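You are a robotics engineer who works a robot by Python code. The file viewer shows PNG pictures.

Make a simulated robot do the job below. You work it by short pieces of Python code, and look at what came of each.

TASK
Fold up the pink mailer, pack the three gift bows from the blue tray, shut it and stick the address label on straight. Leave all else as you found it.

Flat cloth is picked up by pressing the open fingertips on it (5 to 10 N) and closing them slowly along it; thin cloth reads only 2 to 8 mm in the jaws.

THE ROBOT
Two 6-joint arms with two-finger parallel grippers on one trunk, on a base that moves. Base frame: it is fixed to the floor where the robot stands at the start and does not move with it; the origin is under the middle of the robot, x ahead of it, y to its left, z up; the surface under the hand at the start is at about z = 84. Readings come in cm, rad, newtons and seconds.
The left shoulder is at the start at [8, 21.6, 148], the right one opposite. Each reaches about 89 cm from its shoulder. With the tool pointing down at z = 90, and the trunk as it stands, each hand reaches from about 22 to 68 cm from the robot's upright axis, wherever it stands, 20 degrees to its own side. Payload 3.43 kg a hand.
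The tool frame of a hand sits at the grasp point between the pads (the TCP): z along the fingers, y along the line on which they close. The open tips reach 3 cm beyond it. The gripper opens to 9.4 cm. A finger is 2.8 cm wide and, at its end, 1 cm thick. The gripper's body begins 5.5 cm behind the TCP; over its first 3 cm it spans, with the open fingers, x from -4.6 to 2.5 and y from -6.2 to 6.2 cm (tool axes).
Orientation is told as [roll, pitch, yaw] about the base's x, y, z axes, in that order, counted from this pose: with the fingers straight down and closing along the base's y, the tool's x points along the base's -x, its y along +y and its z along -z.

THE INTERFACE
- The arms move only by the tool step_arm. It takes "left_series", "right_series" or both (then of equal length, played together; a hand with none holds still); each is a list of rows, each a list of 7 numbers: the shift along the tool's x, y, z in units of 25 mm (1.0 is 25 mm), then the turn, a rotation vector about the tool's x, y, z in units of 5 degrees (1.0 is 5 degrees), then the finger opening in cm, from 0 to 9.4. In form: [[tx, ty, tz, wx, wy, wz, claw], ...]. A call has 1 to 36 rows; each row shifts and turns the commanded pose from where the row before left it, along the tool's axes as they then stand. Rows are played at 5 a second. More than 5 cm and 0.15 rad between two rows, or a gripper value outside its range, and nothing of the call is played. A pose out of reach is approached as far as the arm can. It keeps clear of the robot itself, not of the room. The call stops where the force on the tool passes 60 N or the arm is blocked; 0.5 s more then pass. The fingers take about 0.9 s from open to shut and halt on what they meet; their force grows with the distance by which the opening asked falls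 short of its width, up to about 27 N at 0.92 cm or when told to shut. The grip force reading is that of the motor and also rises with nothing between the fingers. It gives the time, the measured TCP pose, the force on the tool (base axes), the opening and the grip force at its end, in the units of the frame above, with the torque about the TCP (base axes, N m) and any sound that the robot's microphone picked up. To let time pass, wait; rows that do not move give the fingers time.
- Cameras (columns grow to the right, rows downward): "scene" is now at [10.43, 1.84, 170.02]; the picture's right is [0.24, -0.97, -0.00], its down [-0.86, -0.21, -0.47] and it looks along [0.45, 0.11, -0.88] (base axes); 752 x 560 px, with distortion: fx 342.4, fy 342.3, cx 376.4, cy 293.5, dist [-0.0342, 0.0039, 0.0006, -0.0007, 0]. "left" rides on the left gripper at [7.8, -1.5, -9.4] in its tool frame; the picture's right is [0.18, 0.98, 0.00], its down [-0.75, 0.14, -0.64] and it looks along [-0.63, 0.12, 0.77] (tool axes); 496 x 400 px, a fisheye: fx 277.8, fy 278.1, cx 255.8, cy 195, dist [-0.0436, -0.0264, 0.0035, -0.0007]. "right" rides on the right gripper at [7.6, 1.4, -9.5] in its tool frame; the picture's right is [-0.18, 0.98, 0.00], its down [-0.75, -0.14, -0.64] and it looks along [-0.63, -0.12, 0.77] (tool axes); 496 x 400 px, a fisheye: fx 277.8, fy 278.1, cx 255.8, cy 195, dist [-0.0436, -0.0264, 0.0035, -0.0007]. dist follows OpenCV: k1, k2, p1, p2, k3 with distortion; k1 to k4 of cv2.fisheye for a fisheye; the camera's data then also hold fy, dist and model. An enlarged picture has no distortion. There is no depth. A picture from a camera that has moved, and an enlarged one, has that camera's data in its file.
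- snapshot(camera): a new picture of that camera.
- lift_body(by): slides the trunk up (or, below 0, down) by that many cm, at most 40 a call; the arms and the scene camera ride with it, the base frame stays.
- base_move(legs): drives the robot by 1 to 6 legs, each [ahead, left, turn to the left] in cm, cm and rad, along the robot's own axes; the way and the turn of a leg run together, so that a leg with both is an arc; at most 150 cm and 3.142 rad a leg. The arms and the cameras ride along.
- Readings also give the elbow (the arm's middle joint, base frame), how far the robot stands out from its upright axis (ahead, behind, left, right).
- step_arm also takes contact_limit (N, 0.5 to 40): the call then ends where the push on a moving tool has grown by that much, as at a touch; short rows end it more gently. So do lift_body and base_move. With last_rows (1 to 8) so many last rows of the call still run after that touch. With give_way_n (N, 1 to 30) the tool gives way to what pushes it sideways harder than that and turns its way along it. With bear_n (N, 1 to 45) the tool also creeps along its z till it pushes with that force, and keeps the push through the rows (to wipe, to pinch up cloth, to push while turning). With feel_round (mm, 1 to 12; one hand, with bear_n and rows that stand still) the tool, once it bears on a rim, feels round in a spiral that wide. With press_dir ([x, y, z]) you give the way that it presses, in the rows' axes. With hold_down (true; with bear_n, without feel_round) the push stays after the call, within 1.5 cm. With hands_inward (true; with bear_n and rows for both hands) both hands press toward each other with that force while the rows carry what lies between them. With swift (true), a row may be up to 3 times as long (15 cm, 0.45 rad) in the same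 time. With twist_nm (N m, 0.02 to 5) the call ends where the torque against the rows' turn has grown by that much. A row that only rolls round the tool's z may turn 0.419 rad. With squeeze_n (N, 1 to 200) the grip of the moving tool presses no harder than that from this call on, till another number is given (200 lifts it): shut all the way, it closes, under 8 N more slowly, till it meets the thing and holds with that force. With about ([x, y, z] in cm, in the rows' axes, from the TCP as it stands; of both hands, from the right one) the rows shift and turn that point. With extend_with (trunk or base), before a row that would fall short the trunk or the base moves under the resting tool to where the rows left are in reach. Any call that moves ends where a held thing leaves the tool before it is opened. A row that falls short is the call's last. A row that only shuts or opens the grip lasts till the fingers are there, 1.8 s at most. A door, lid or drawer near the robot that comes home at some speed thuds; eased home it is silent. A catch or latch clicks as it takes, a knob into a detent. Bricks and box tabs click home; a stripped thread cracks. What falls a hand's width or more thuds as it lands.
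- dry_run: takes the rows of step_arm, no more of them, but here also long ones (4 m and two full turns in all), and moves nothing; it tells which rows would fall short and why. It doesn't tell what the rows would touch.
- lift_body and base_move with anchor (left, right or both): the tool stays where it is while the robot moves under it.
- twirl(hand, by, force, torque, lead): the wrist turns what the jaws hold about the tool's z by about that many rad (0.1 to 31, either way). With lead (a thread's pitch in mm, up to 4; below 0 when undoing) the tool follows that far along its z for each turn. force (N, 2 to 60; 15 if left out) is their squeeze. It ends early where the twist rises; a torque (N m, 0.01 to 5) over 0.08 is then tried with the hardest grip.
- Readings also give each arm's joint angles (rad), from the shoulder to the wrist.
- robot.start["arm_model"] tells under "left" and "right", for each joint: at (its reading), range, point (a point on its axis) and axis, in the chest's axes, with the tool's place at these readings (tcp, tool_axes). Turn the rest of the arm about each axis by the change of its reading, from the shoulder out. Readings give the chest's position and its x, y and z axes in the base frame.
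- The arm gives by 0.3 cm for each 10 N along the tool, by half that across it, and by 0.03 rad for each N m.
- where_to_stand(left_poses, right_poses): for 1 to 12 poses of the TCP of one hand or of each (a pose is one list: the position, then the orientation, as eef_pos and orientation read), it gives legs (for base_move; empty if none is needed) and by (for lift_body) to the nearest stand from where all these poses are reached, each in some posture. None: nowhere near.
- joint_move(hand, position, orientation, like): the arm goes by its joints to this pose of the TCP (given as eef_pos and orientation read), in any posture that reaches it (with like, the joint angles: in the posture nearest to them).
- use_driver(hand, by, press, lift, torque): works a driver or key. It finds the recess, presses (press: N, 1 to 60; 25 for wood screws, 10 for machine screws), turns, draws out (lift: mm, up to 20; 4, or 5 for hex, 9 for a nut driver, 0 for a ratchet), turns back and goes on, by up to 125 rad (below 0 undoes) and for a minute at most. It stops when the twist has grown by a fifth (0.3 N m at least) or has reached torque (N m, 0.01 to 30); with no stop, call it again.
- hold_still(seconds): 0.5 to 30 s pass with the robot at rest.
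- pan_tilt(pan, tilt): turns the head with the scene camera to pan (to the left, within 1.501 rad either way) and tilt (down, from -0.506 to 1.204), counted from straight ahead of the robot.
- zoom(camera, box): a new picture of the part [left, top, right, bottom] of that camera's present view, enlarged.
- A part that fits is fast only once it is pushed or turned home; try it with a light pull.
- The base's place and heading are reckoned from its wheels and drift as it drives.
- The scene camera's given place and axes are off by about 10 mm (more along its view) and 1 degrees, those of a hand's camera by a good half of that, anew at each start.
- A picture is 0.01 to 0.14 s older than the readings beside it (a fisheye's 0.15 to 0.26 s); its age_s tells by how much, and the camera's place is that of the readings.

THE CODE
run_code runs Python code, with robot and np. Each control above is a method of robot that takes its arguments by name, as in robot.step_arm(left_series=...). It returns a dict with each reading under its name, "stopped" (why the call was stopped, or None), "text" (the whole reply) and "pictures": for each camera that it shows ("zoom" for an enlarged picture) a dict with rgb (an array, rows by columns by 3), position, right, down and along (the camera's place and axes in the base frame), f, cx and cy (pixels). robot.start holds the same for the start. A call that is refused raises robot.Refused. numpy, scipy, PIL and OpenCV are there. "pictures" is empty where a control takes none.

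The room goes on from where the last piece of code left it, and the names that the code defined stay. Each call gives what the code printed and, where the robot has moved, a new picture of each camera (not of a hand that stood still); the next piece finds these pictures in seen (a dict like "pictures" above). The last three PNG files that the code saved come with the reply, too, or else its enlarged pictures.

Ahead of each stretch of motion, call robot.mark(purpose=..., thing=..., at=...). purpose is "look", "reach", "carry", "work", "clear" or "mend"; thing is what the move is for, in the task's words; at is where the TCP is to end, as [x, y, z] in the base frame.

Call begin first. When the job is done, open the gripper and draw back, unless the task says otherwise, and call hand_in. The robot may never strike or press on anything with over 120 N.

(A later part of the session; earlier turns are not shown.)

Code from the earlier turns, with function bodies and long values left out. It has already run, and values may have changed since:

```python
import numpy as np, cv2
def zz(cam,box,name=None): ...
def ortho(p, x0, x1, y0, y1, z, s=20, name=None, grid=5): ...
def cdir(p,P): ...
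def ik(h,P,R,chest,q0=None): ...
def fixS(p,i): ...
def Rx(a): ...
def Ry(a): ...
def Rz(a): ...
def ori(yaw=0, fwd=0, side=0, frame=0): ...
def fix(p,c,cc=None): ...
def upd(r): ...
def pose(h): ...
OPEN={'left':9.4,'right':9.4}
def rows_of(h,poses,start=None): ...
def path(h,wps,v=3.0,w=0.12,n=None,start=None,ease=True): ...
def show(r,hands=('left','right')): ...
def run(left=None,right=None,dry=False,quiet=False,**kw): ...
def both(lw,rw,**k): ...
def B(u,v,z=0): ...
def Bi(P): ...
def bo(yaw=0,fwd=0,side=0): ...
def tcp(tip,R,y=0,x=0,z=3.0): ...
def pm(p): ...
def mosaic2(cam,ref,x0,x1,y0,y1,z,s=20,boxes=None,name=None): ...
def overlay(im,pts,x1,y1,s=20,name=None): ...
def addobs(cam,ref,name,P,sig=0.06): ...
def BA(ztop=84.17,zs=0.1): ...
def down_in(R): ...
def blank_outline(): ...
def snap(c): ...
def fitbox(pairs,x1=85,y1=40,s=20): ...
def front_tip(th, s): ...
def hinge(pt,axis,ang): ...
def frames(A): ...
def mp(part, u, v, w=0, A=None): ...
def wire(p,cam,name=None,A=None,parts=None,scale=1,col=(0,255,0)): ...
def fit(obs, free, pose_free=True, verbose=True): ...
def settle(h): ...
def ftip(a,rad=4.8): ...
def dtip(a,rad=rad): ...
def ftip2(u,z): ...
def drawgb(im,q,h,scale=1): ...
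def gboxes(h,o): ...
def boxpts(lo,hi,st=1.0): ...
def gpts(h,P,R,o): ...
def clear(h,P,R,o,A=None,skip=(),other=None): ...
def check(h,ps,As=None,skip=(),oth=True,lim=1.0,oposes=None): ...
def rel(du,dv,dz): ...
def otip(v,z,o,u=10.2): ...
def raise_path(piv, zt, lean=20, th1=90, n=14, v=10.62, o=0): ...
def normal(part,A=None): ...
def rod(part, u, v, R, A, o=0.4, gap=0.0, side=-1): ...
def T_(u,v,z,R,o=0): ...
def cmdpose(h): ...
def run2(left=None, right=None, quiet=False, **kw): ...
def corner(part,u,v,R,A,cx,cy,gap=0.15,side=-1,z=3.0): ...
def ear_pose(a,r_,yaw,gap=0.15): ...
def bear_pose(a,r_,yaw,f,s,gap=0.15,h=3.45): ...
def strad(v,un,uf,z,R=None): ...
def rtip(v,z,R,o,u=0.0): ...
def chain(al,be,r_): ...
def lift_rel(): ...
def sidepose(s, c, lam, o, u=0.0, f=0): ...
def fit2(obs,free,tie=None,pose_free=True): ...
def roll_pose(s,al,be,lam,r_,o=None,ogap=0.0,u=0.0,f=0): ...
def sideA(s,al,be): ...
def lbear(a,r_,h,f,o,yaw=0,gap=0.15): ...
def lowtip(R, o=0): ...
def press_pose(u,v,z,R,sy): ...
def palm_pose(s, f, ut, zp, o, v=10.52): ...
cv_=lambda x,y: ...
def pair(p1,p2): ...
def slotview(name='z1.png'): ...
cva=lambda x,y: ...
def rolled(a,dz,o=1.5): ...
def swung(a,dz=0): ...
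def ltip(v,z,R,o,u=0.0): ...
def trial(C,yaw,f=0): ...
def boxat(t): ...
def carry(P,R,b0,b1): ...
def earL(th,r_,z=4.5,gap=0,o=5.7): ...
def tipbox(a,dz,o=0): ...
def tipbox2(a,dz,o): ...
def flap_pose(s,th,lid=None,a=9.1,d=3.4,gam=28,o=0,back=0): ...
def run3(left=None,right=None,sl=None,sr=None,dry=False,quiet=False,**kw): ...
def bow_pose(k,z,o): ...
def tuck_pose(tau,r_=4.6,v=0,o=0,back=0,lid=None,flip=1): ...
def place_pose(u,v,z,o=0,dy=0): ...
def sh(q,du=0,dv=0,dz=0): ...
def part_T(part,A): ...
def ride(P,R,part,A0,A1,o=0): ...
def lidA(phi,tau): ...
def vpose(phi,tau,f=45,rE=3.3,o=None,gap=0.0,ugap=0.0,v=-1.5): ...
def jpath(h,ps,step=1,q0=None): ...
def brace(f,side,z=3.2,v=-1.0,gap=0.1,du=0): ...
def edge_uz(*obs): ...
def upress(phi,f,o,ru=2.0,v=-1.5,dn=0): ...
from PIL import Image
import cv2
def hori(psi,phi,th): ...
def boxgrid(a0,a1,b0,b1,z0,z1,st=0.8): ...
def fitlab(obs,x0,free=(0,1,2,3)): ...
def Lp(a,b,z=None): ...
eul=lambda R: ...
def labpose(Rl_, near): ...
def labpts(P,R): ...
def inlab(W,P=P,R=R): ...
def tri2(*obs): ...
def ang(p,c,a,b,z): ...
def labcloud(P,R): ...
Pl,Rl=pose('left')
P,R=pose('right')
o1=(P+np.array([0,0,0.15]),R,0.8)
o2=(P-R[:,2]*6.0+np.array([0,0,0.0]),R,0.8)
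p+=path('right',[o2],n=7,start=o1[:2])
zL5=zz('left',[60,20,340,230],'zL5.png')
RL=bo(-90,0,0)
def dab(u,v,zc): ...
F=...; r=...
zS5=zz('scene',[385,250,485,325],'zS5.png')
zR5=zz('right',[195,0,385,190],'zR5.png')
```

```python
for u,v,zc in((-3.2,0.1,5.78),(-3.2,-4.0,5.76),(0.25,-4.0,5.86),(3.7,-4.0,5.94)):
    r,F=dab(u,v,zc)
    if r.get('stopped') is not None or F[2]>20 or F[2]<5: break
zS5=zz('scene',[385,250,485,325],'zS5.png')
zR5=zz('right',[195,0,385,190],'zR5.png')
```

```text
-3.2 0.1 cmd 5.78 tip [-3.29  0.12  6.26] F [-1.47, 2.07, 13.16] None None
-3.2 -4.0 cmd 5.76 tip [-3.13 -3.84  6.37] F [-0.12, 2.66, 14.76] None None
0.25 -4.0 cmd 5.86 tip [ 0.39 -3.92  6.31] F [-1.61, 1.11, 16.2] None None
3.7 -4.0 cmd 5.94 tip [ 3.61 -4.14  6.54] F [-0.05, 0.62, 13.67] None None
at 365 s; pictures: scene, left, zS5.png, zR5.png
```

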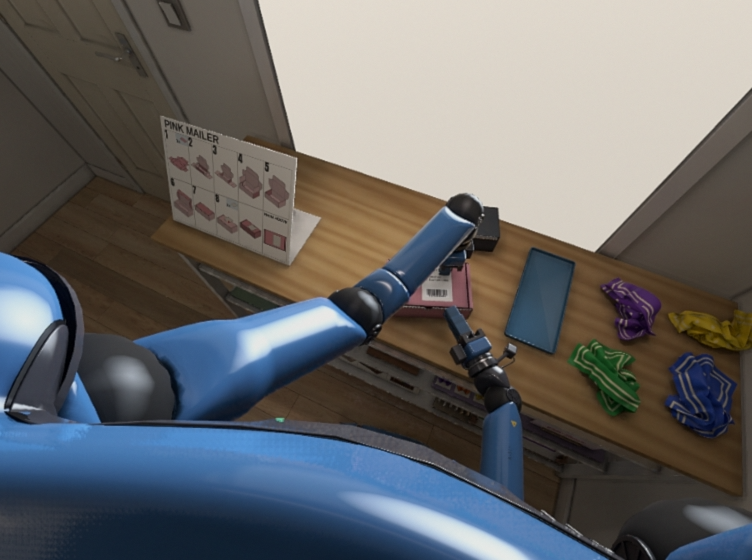

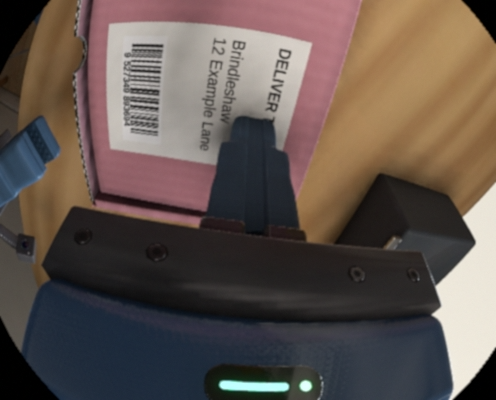

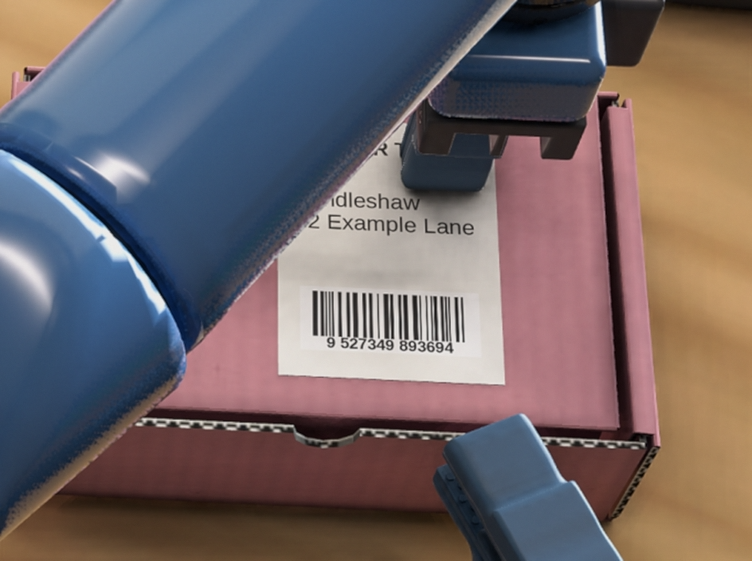

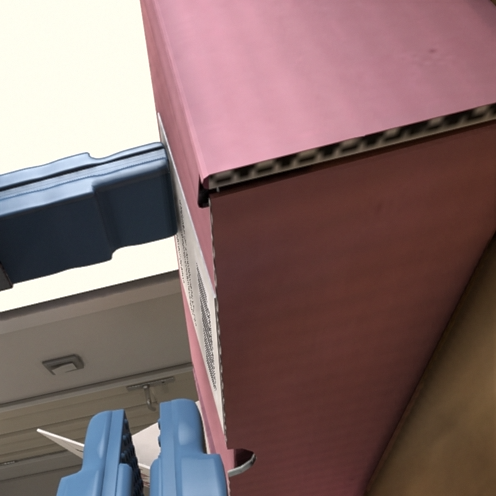

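```python
settle('left'); settle('right')
sl=cmdpose('left'); Pl,Rl=pose('left'); Pr,Rr=pose('right')
RLe=ori(-90,22,0,4)
wl=[(Pl+[0,0,3.0],Rl,0.0),(np.array([53.0,4.0,102.5]),ori(-90,11,0,8),5.0),(np.array([44.0,15.0,106.0]),RLe,9.0)]
wr=[(Pr-Rr[:,2]*3.5+[0,0,2.5],Rr,2.5),(np.array([39.0,-18.0,102.0]),Rr,9.0)]
pL=path('left',wl,start=sl,n=14); pR=path('right',wr,n=14)
check('left',pL[1:],lim=2,oposes=pR[1:]); check('right',pR,lim=1.0,oposes=pL)
jpath('left',pL,4); jpath('right',pR,4)
run3(left=pL,right=pR,sl=sl,dry=True)
```

```text
checked 13
checked 14
0 [-0.48  0.68  0.96 -0.   -1.63 -0.88] 0.0
4 [-0.46  0.52  1.43 -0.06 -1.87 -0.96] 0.0
8 [-0.37  0.25  1.97 -0.13 -1.99 -1.15] 0.0
12 [-0.25  0.02  2.31 -0.13 -1.98 -1.32] 0.0
13 [-0.24  0.01  2.33 -0.13 -1.97 -1.33] 0.0
0 [ 0.02 -0.34  1.64 -1.3   0.7  -0.36] 0.0
4 [ 0.14 -0.44  1.78 -1.42  0.8  -0.24] 0.0
8 [ 0.33 -0.49  1.92 -1.53  0.98 -0.12] 0.0
12 [ 0.53 -0.5   2.02 -1.6   1.18 -0.02] 0.0
13 [ 0.54 -0.5   2.02 -1.6   1.19 -0.01] 0.0
right hand would fall short: row 10, 11, 12, 13 (row 10: the arm would meet the robot's body; short by 1.3 cm and 0.0 rad; the last pose is in reach with the trunk moved by -60.0 cm; with extend_with the robot looks for a place from which the rows are in reach)
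at 365 s; pictures: scene
```

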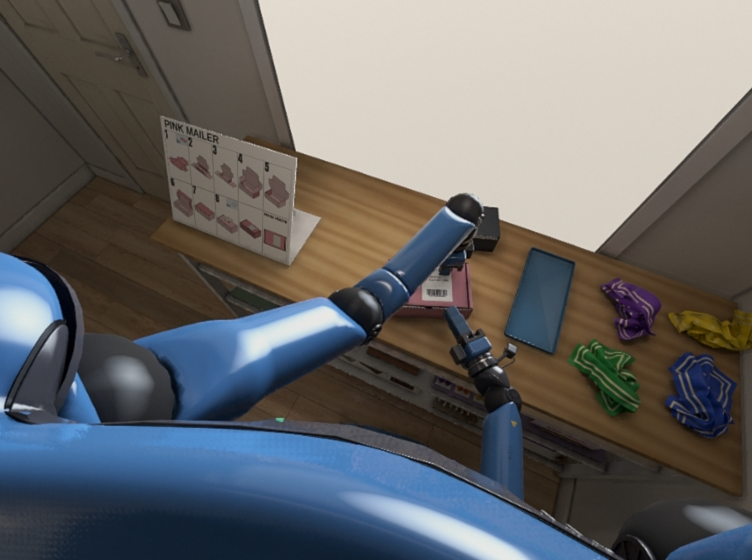

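```python
wl=[(Pl+[0,0,3.0],Rl,0.0),(np.array([53.5,4.0,102.5]),ori(-90,16,0,8),5.0),(np.array([46.0,15.0,106.0]),ori(-90,34,0,4),9.0)]
wr=[(Pr+[-1.2,-2.5,2.5],Rr,2.5),(np.array([44.0,-23.0,105.0]),Rr,9.0)]
pL=path('left',wl,start=sl,n=14); pR=path('right',wr,n=14)
check('left',pL[1:],lim=2,oposes=pR[1:]); check('right',pR,lim=1.0,oposes=pL)
jpath('left',pL,4); jpath('right',pR,4)
a_=dict(left_series=rows_of('left',pL,start=sl),right_series=rows_of('right',pR))
d=robot.dry_run(**a_); print(d['text'])
if 'every row is in reach' in d['text']:
    robot.mark(purpose='clear',thing='pink mailer',at=[float(a) for a in pL[-1][0]])
    r=run3(left=pL,right=pR,sl=sl)
    zF=zz('scene',[370,245,490,335],'zF.png')
```

```text
0 [(1.99, 'tip+', 'lid'), (1.99, 'tip-', 'lid')]
checked 13
checked 14
0 [-0.48  0.68  0.96 -0.   -1.63 -0.88] 0.0
4 [-0.47  0.51  1.44 -0.09 -1.84 -0.95] 0.0
8 [-0.4   0.21  1.99 -0.19 -1.87 -1.14] 0.0
12 [-0.28 -0.06  2.33 -0.19 -1.72 -1.3 ] 0.0
13 [-0.27 -0.07  2.34 -0.19 -1.7  -1.31] 0.0
0 [ 0.02 -0.34  1.64 -1.31  0.7  -0.35] 0.0
4 [ 0.22 -0.39  1.8  -1.49  0.87 -0.16] 0.0
8 [ 0.43 -0.38  1.92 -1.61  1.09  0.02] 0.0
12 [ 0.6  -0.32  1.99 -1.65  1.26  0.15] 0.0
13 [ 0.61 -0.31  1.99 -1.66  1.27  0.15] 0.0
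right hand would fall short: row 10, 11, 12, 13 (row 10: the arm would meet the robot's body; short by 1.5 cm and 0.0 rad; the last pose is in reach with the trunk moved by -10.0 cm; with extend_with the robot looks for a place from which the rows are in reach)
at 365 s; pictures: scene
```

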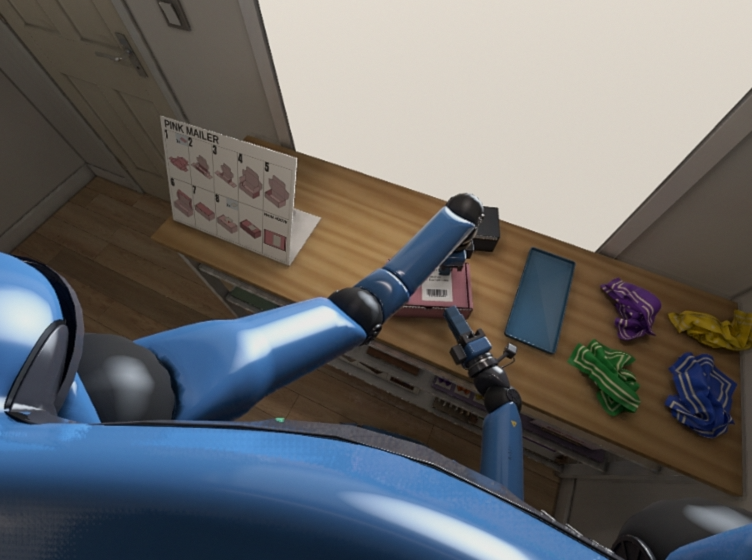

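```python
for Pe,dz in(([46.0,-21.0,108.0],-14),([46.0,-19.0,108.0],-14),([47.0,-17.0,108.0],-10)):
    wr=[(Pr+[-1.0,-2.0,3.0],Rr,2.5),(np.array(Pe),Rz(dz)@Rr,9.0)]
    pR=path('right',wr,n=14)
    a_=dict(left_series=rows_of('left',pL,start=sl),right_series=rows_of('right',pR))
    d=robot.dry_run(**a_); print(Pe,d['text'])
    if 'every row is in reach' in d['text']: break
check('right',pR,lim=1.0,oposes=pL); jpath('right',pR,4)
if 'every row is in reach' in d['text']:
    robot.mark(purpose='clear',thing='pink mailer',at=[float(a) for a in pL[-1][0]])
    r=run3(left=pL,right=pR,sl=sl)
    zF=zz('scene',[370,245,490,335],'zF.png')
```

```text
[46.0, -21.0, 108.0] every row is in reach
checked 14
0 [ 0.02 -0.34  1.64 -1.31  0.7  -0.35] 0.0
4 [ 0.15 -0.42  1.84 -1.49  0.77 -0.13] 0.0
8 [ 0.27 -0.45  2.03 -1.65  0.79  0.09] 0.0
12 [ 0.37 -0.42  2.15 -1.8   0.81  0.3 ] 0.0
13 [ 0.37 -0.41  2.16 -1.81  0.81  0.31] 0.0
stopped: None | clock 369.0 | chest z 141.65
left [45.89, 15.06, 105.98] [ 33.3   0.2 -85.8] F [-0.3, -0.3, 0.6] T [0.01, -0.04, 0.0] w 9.03 g 0.0
right [46.27, -20.95, 107.88] [-87.4  -1.3 113.6] F [0.8, 0.3, 0.4] T [-0.02, 0.01, 0.02] w 9.04 g 0.0
  > left joints allow a turn about the tool's z of: [1.571, -4.189]
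  > right joints allow a turn about the tool's z of: [2.618, -3.316]
  > stops so far: 1, the hardest at 72 N
at 369 s; pictures: scene, right, left, zF.png
```

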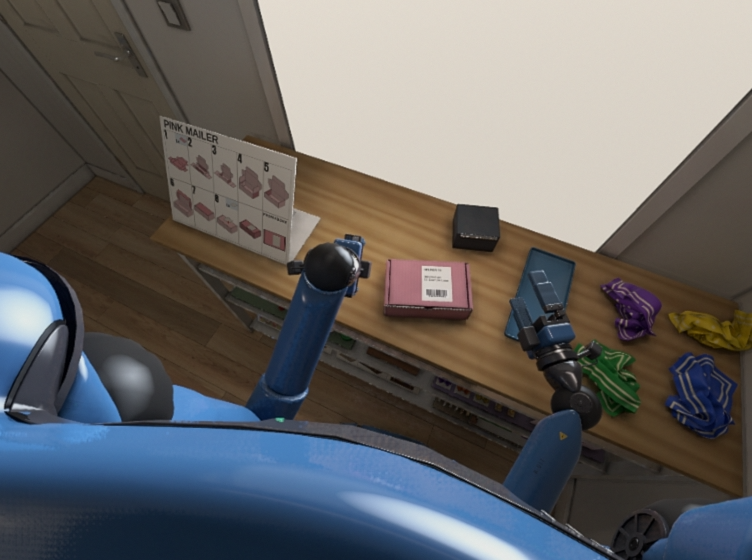

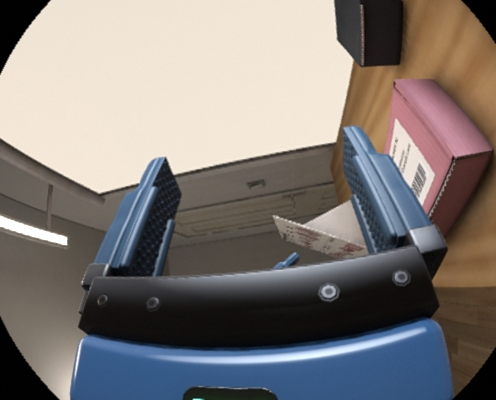

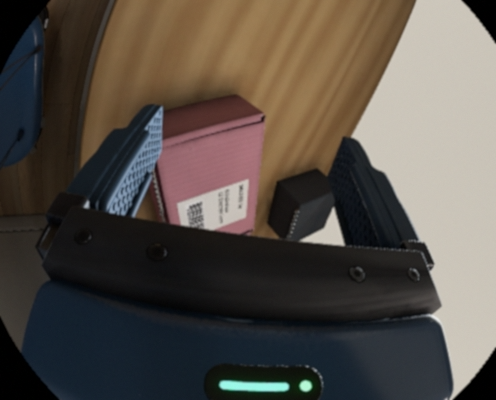

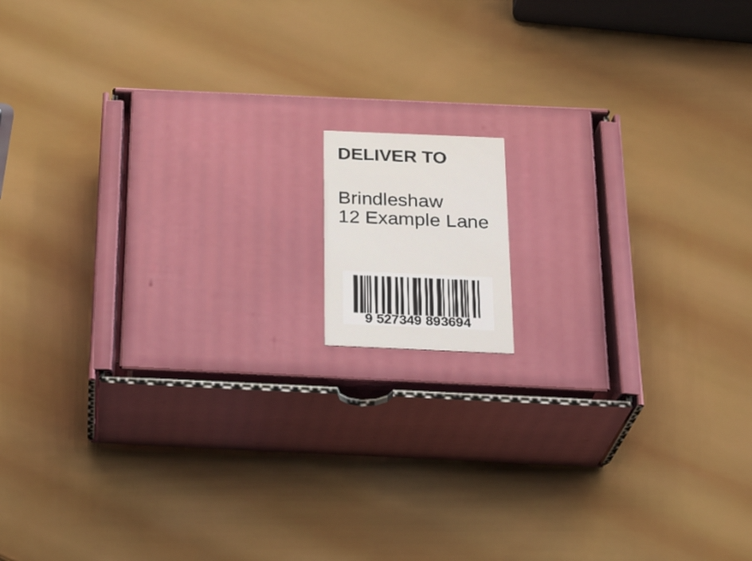

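```python
src=np.array([(131,91),(591,110),(609,391),(121,370)],np.float32)
dst=np.array([(6.49,9.7),(6.49,-9.7),(-6.49,-9.7),(-6.49,9.7)],np.float32)
H=cv2.getPerspectiveTransform(src,dst)
lb=cv2.perspectiveTransform(np.array([[(323.5,130.5),(504,138),(514,353),(325,345)]],np.float32),H)[0]
print(lb.round(2),'centre',lb.mean(0).round(2))
for a,b in((0,3),(1,2),(0,1),(3,2)):
    d=lb[a]-lb[b]; print(round((np.rad2deg(np.arctan2(d[1],d[0]))+45)%90-45,2),end=' ')
p0=robot.start['pictures']['scene']; p1=snap('scene')
o0=ortho(fix(p0,'scene'),20,100,-100,70,85,s=6); o1=ortho(fix(p1,'scene'),20,100,-100,70,85,s=6)
Image.fromarray(np.vstack([o0,o1])).save('cmp.png')
zE=zz('right',[375,65,496,250],'zE.png')
zG=zz('left',[145,85,285,245],'zG.png')
```

```text
[[ 4.95  1.58]
 [ 4.95 -5.98]
 [-5.   -5.99]
 [-5.    1.57]] centre [-0.03 -2.21]
0.05 0.08 -0.0 0.03
at 369 s; pictures: cmp.png, zE.png, zG.png
```

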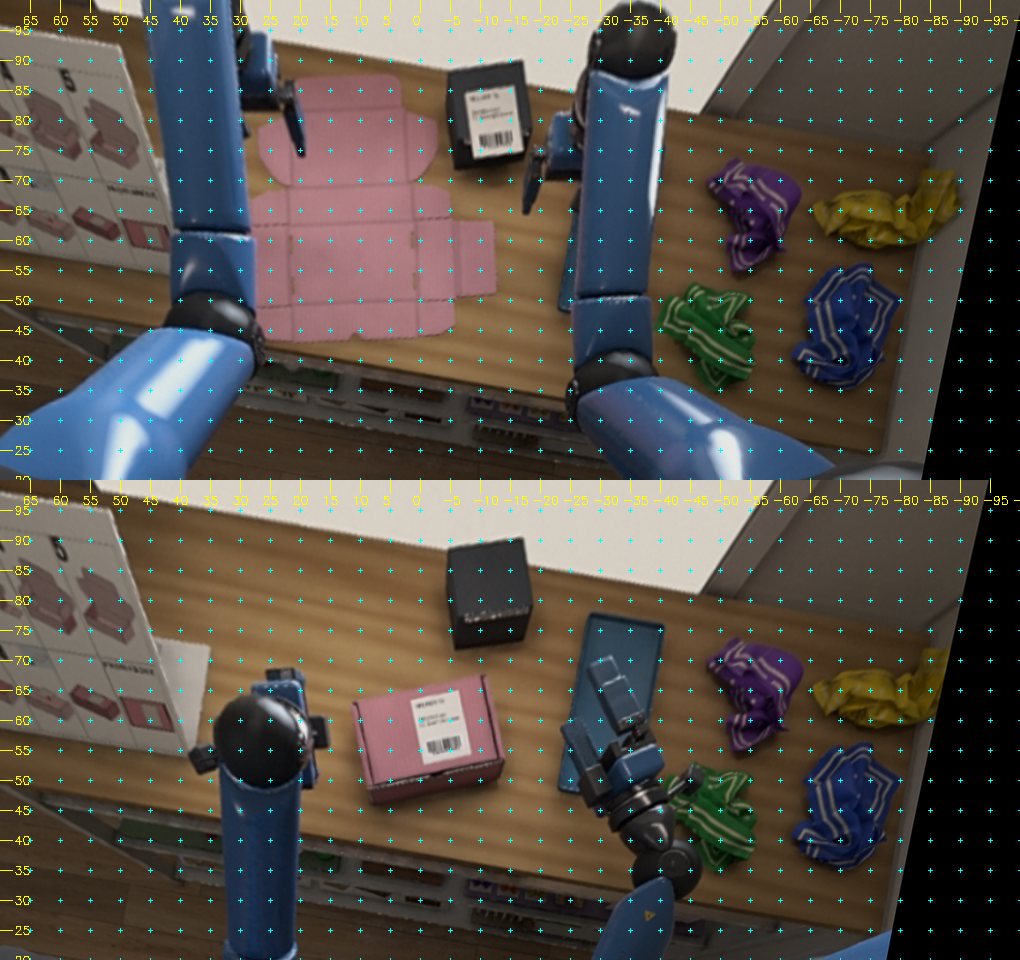

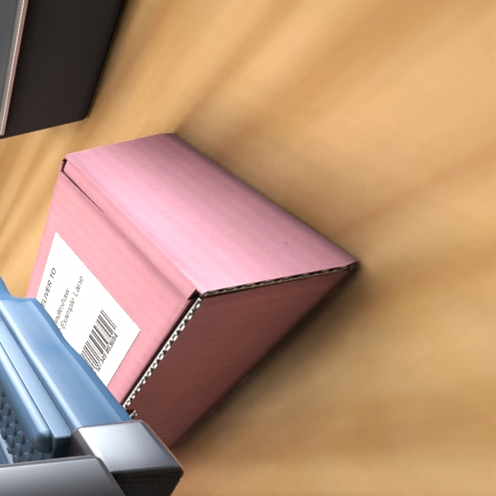

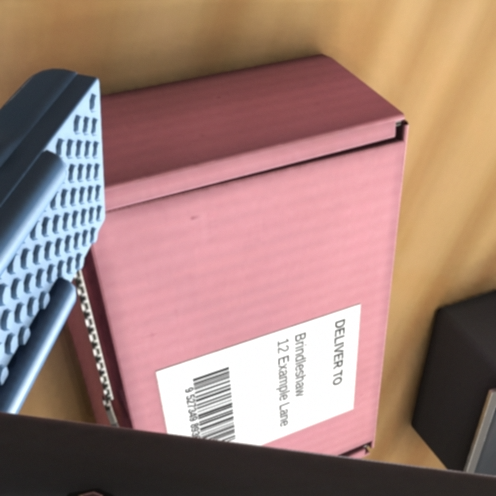

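Request:
hand_in()

```text
Handed in.
```

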